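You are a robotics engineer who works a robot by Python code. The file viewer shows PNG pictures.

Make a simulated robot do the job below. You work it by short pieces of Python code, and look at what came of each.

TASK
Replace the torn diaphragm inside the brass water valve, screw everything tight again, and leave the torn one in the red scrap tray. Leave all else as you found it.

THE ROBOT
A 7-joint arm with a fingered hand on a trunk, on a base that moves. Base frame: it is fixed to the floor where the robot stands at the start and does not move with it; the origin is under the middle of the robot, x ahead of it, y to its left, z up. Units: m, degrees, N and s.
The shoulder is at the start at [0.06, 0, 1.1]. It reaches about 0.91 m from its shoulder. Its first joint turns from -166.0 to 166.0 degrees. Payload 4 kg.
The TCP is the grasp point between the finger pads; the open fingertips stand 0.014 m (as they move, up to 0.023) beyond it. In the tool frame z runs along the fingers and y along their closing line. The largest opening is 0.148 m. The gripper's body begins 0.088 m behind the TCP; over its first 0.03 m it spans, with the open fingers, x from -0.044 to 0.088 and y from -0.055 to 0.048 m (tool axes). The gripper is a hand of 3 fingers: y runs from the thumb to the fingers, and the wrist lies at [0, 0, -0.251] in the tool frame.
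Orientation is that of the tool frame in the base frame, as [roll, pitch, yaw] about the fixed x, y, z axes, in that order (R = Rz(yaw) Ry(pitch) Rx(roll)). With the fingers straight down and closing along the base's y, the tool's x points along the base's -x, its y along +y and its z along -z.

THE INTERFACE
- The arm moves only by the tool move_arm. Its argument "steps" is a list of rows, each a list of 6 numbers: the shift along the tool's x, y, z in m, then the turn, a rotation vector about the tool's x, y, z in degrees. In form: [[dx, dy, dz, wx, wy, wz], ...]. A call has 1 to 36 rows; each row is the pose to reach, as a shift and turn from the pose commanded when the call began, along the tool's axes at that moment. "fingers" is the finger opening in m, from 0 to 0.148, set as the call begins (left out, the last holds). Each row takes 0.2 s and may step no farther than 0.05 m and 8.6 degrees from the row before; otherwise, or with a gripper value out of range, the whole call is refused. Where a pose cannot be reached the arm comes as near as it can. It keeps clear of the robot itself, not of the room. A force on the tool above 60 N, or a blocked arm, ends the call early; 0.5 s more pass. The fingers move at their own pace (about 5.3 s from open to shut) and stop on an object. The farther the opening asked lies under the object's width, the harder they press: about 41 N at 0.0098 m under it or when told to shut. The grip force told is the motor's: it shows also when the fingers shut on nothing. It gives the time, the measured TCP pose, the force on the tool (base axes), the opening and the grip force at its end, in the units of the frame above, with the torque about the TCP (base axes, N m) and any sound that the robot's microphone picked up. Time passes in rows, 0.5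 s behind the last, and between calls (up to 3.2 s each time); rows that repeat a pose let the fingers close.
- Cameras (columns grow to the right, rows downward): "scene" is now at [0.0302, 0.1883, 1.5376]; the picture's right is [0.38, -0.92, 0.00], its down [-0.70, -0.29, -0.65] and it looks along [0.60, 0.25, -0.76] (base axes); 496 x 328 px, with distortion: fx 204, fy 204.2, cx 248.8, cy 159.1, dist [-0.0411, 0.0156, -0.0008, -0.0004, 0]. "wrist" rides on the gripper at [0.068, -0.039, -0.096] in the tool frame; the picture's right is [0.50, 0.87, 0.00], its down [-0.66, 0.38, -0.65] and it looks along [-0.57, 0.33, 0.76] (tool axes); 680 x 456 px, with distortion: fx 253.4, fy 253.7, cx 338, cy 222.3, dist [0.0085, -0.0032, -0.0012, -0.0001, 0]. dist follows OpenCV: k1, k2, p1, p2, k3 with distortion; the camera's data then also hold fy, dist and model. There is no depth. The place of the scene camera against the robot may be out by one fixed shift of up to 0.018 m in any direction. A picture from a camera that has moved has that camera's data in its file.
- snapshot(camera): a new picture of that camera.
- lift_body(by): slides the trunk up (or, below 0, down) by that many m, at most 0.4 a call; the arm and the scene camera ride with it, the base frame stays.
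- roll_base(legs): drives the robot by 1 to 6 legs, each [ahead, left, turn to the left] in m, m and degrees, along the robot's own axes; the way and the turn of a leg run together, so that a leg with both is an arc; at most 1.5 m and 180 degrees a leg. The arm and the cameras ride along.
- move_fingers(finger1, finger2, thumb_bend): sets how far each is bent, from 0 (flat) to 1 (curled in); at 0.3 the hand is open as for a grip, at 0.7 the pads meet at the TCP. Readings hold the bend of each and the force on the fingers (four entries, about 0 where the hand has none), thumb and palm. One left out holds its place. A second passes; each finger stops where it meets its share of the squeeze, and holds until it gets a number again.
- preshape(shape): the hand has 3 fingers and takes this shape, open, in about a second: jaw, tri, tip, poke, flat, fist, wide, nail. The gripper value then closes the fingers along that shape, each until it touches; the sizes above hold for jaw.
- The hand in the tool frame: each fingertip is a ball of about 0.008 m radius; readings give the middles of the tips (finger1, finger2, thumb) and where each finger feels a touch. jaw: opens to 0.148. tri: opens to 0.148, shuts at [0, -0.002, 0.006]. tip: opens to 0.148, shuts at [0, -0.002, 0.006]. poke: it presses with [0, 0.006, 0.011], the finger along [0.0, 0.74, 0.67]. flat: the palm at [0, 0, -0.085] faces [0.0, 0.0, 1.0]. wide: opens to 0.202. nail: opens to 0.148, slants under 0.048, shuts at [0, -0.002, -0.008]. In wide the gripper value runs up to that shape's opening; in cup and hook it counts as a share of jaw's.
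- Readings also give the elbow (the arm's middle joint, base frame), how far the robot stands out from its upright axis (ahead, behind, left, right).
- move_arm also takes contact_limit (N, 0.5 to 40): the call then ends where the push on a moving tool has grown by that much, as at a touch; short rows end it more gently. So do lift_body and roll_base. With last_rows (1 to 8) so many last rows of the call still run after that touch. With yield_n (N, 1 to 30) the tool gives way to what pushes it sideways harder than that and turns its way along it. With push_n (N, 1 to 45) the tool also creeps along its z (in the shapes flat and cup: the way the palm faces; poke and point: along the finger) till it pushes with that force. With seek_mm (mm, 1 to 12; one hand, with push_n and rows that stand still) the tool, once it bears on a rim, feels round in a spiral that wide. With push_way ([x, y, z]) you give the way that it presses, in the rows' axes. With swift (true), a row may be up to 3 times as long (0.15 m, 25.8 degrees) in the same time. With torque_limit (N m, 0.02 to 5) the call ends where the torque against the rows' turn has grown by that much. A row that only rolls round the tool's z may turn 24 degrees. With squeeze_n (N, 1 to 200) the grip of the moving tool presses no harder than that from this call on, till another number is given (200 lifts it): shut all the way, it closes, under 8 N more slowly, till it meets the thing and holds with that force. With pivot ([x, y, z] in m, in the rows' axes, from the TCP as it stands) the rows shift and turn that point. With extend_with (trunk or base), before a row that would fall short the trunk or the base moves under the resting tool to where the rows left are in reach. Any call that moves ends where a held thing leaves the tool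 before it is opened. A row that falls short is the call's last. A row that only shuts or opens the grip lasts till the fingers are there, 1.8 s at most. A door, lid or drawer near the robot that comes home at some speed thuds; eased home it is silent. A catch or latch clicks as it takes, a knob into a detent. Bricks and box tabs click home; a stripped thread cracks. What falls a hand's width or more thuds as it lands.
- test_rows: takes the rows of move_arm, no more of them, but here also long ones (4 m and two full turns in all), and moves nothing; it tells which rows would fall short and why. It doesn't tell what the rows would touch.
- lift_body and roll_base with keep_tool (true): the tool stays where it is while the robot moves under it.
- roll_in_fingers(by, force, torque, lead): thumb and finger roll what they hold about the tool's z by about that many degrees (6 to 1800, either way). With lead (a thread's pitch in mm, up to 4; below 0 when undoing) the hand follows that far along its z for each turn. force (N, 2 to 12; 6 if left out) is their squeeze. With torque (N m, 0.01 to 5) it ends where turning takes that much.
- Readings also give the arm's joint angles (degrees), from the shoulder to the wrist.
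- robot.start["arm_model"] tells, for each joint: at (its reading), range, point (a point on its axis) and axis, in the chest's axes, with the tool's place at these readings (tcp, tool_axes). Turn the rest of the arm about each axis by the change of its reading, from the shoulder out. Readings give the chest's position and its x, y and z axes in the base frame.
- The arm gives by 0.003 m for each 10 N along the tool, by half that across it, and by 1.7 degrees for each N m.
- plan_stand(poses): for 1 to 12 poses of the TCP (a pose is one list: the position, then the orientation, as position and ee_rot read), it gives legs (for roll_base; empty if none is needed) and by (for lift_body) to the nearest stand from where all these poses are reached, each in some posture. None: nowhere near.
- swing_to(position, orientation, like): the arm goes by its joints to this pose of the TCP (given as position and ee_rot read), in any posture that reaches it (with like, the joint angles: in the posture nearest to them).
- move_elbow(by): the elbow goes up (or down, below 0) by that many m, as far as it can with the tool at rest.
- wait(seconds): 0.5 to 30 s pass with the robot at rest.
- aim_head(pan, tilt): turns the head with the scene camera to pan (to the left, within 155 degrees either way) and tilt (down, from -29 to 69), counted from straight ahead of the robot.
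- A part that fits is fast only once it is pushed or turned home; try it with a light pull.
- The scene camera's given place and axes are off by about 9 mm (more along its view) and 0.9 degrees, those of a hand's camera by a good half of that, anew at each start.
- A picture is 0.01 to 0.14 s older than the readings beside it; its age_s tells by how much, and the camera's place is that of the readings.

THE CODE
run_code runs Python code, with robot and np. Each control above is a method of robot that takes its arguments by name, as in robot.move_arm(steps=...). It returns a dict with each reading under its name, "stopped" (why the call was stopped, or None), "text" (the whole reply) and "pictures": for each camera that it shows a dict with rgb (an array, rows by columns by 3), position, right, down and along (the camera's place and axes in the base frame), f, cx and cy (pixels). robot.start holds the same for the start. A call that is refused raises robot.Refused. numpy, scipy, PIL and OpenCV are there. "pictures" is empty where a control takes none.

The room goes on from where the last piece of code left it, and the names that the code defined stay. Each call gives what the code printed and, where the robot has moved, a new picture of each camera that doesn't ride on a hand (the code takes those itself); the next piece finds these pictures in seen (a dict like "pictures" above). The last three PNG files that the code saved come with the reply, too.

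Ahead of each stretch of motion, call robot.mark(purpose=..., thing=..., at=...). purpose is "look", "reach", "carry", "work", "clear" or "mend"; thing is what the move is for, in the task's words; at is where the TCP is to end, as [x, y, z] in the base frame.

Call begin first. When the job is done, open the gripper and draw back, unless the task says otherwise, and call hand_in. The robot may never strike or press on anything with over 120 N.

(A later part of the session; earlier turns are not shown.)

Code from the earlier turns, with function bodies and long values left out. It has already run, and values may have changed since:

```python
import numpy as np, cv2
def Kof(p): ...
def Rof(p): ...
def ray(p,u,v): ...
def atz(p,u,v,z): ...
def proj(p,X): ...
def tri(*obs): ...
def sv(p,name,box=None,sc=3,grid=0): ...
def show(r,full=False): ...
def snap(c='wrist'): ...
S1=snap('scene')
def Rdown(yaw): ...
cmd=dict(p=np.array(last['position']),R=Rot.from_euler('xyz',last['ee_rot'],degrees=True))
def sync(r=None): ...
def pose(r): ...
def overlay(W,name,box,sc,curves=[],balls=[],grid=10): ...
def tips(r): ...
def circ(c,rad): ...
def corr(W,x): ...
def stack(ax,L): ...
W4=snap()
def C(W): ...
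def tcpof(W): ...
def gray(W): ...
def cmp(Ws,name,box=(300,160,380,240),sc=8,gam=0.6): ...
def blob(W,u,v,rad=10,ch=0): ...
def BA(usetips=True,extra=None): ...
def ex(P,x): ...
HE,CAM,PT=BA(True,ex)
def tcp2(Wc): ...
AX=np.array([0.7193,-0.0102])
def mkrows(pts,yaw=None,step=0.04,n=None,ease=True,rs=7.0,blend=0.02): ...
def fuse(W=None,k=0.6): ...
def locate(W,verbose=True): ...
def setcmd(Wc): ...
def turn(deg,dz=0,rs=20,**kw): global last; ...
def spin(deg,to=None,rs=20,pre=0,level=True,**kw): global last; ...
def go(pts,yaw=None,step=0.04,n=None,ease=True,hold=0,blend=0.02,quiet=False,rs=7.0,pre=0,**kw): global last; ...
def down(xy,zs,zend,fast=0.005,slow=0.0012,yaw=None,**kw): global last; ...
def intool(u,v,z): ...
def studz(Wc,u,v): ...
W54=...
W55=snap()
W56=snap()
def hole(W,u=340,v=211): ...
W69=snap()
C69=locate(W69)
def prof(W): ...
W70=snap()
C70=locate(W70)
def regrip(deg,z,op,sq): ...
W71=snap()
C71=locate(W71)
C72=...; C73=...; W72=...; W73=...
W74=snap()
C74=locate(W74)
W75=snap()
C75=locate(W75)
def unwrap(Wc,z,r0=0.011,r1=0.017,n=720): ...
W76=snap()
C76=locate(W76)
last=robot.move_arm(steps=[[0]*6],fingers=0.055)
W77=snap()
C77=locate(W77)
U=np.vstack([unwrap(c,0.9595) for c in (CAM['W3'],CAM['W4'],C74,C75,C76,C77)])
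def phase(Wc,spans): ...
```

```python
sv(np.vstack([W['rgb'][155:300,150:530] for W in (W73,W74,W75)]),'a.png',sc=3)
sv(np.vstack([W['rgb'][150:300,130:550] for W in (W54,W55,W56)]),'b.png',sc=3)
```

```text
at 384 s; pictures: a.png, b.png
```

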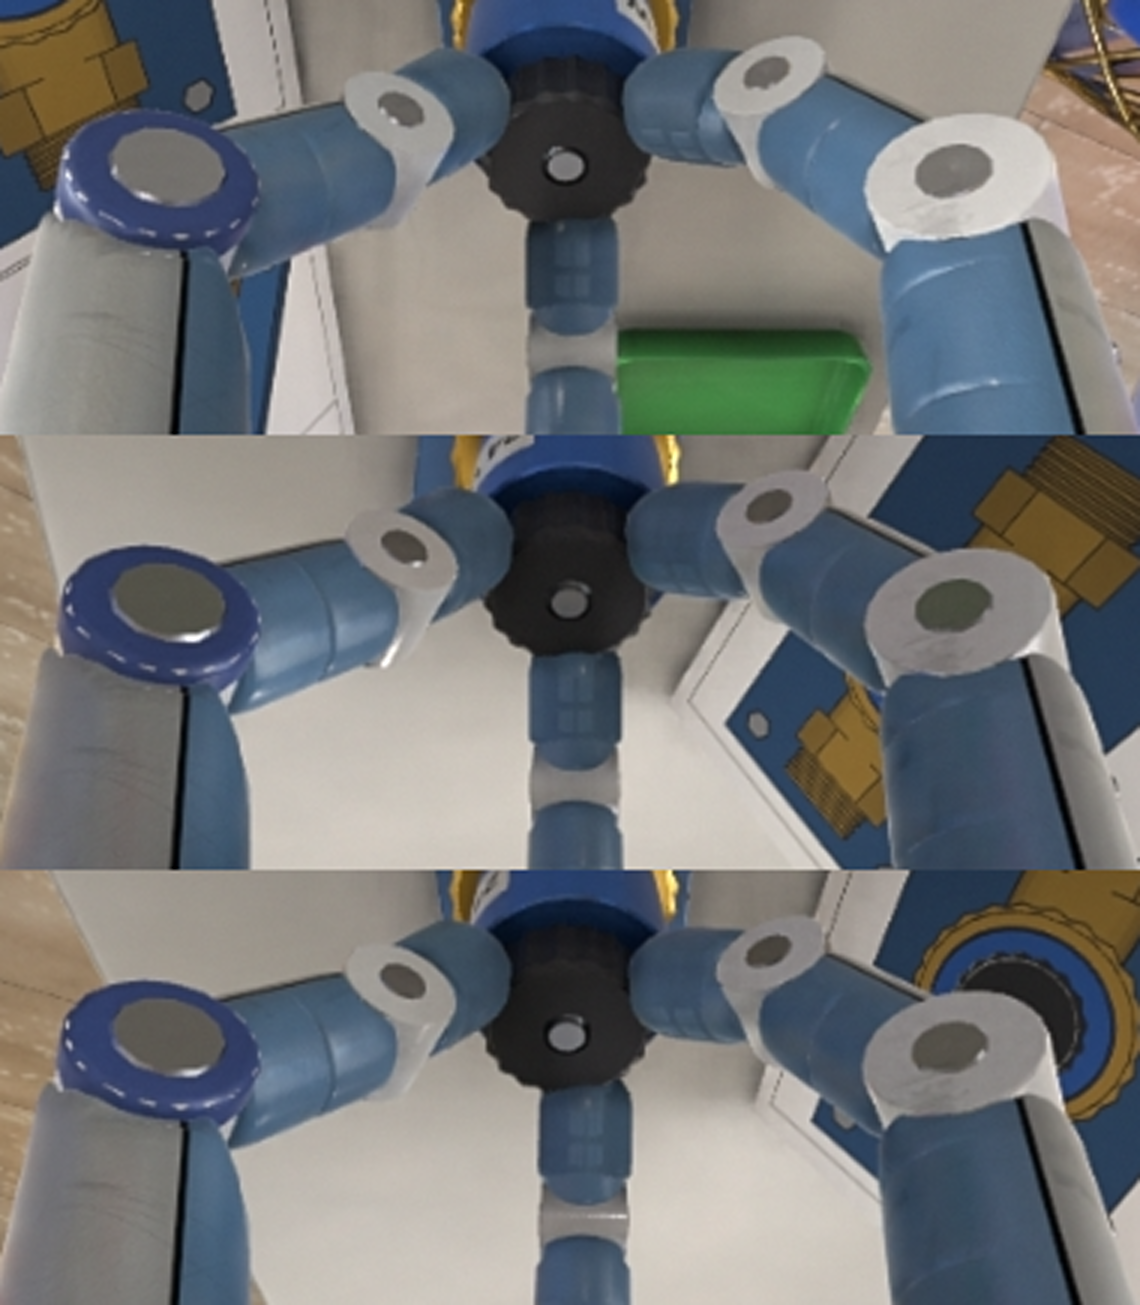

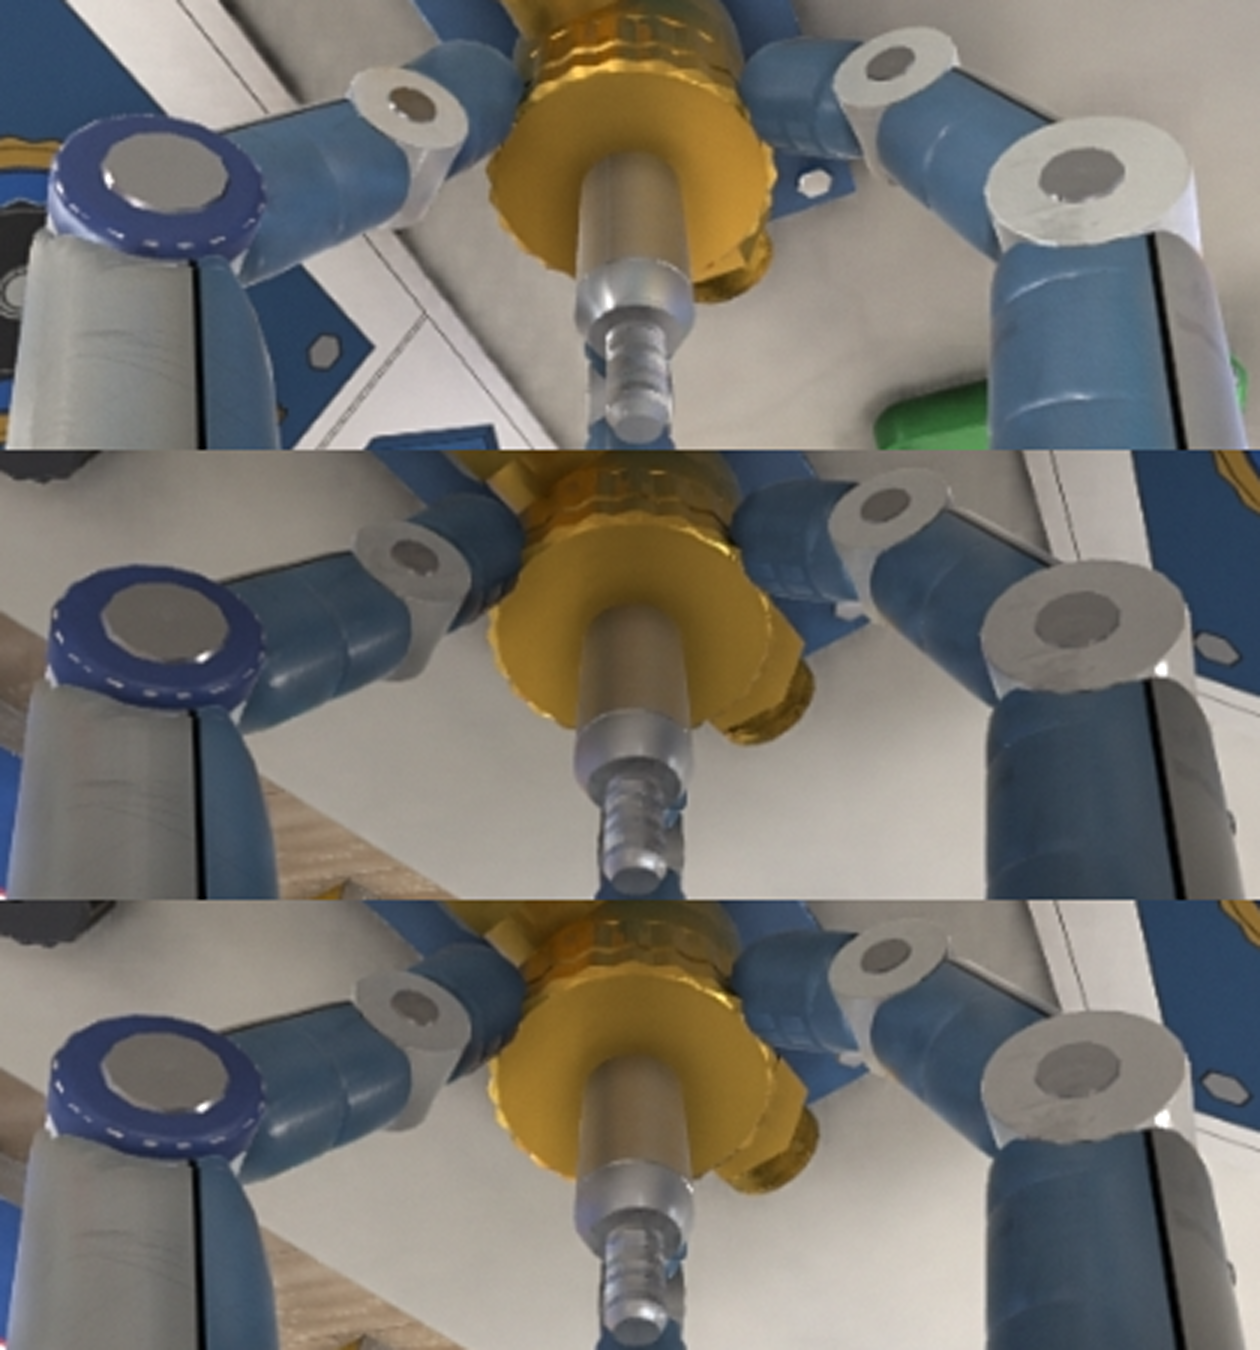

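```python
setcmd(C77);p0=cmd['p'].copy()
robot.mark(purpose='clear',thing='brass water valve',at=[0.58,-0.10,1.06])
go([[p0[0],p0[1],1.04],[0.58,-0.10,1.06]],yaw=125,blend=[0.035],fingers=0.12,rs=8)
W78=snap();S78=snap('scene')
sv(W78,'a.png',sc=2)
sv(np.vstack([S['rgb'][90:260,80:340] for S in (S1,S78)]),'b.png',sc=4)
```

```text
{'stopped': None, 'time_s': 386.4, 'position': [0.5807, -0.1047, 1.0607], 'ee_rot': [179.9, 0.4, 124.5], 'ft_force': [0.5, -0.5, 0.5], 'moment': [0.01, 0.01, 0.01], 'grip_width': 0.1186, 'grip_force': 0.1, 'finger forces': [0.0, 0.0, 0.0, 0.1, 0.1, 0.1], 'fingertips': [[0.058, 0.0333, 0.006], [-0.0586, 0.0325, 0.0062], [-0.0002, -0.0679, 0.0061]], 'joint angles': [10.6, 3.4, -6.5, 115.0, 0.3, 61.2, -51.8]}
  EXTRA ["joints allow a turn about the tool's z of: [220.0, -120.0]"]
at 386 s; pictures: scene, a.png, b.png
```

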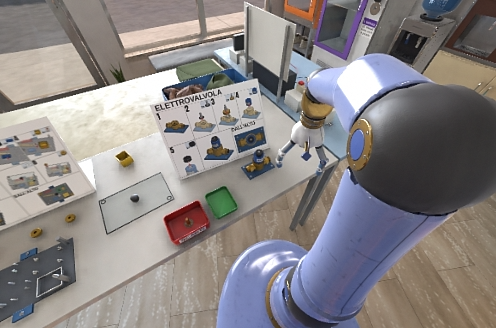

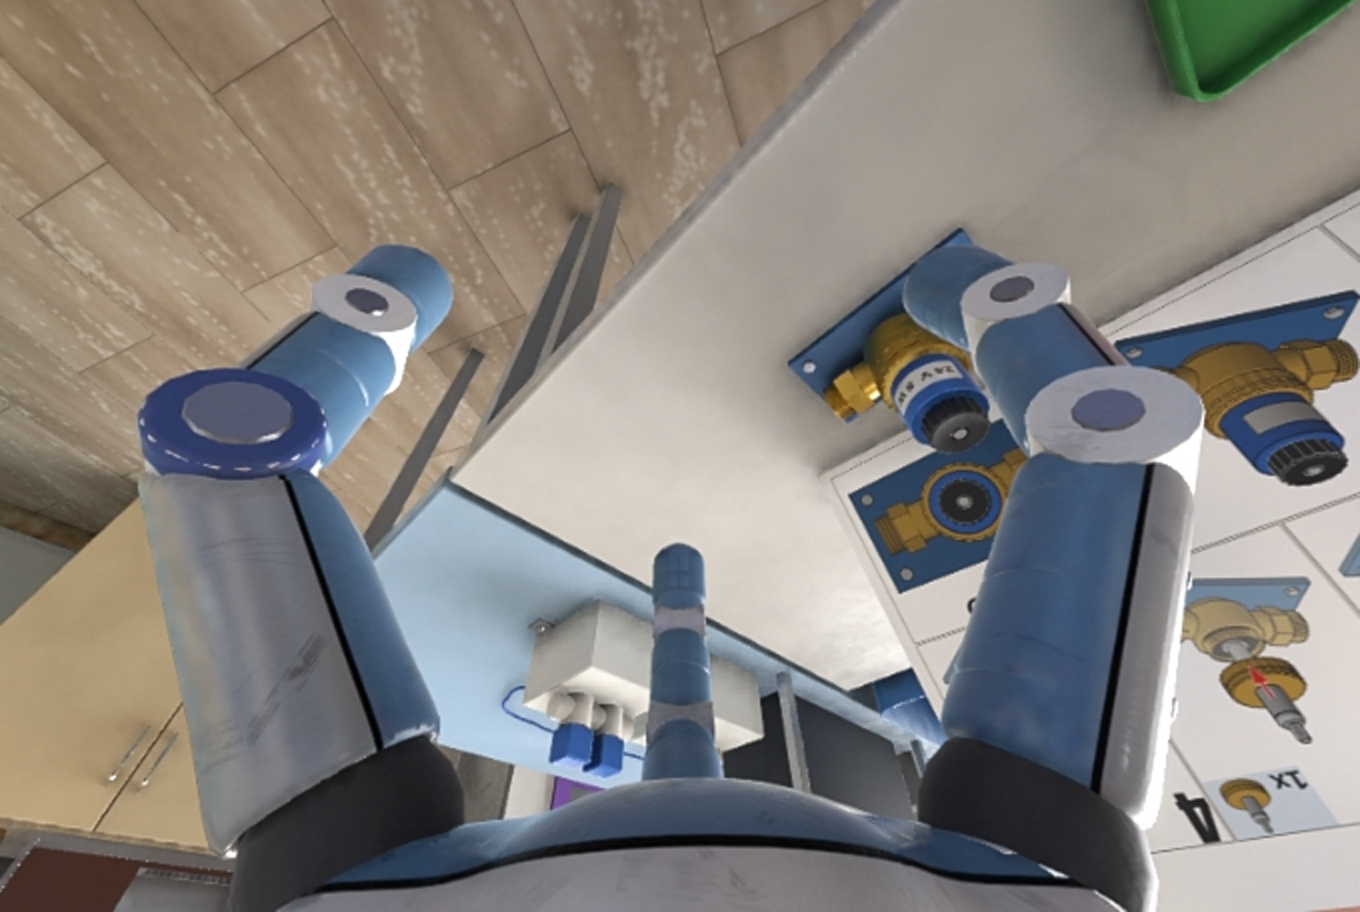

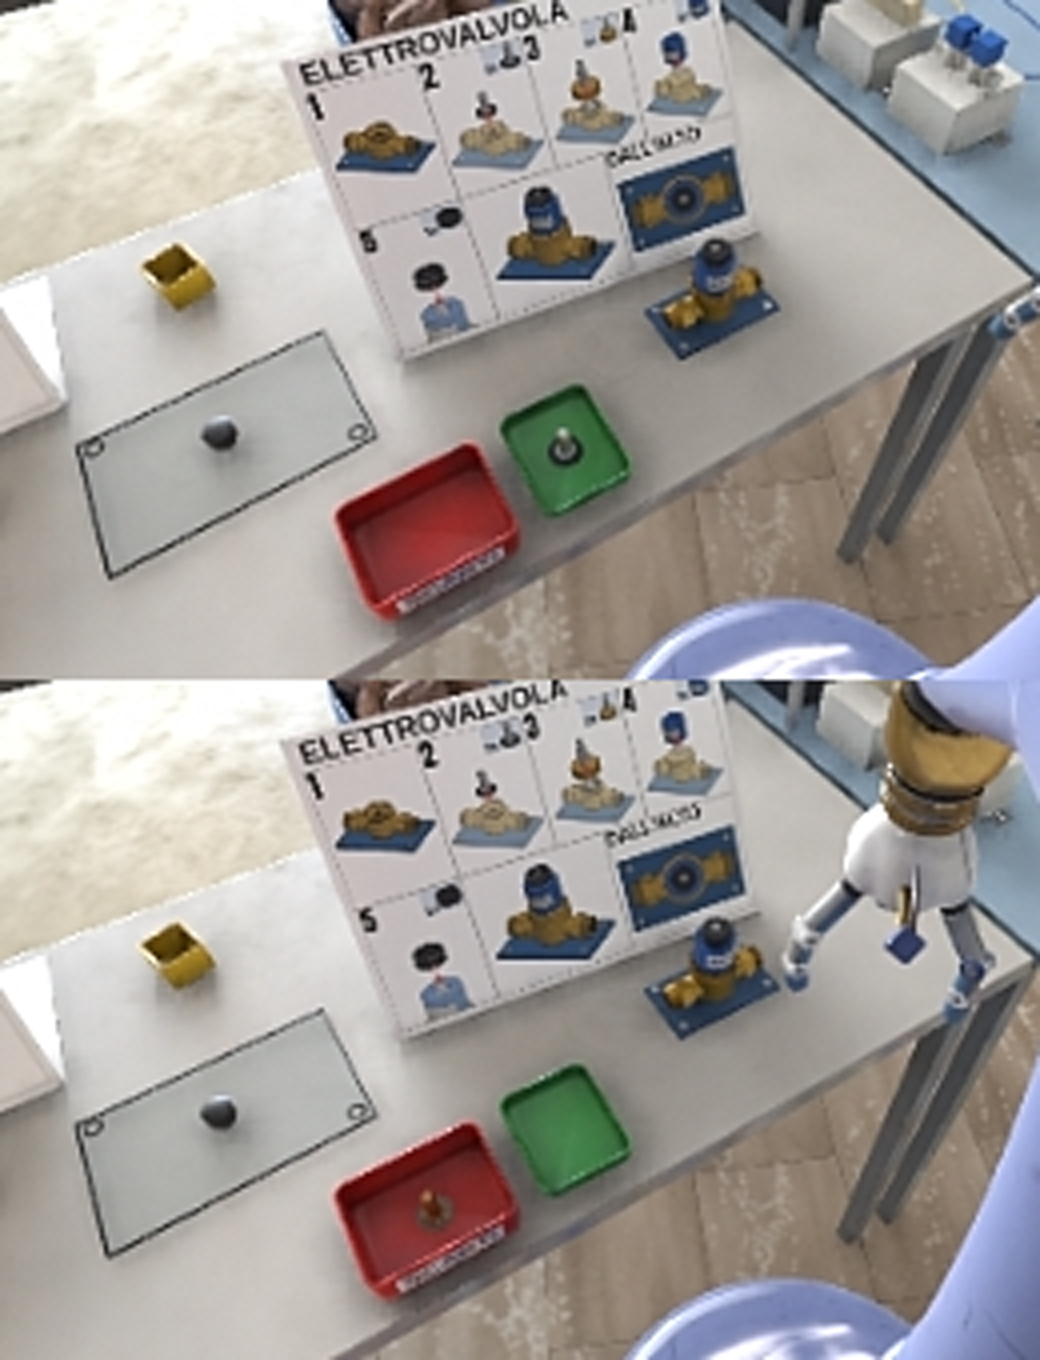

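Request:
hand_in()

```text
Handed in.
```

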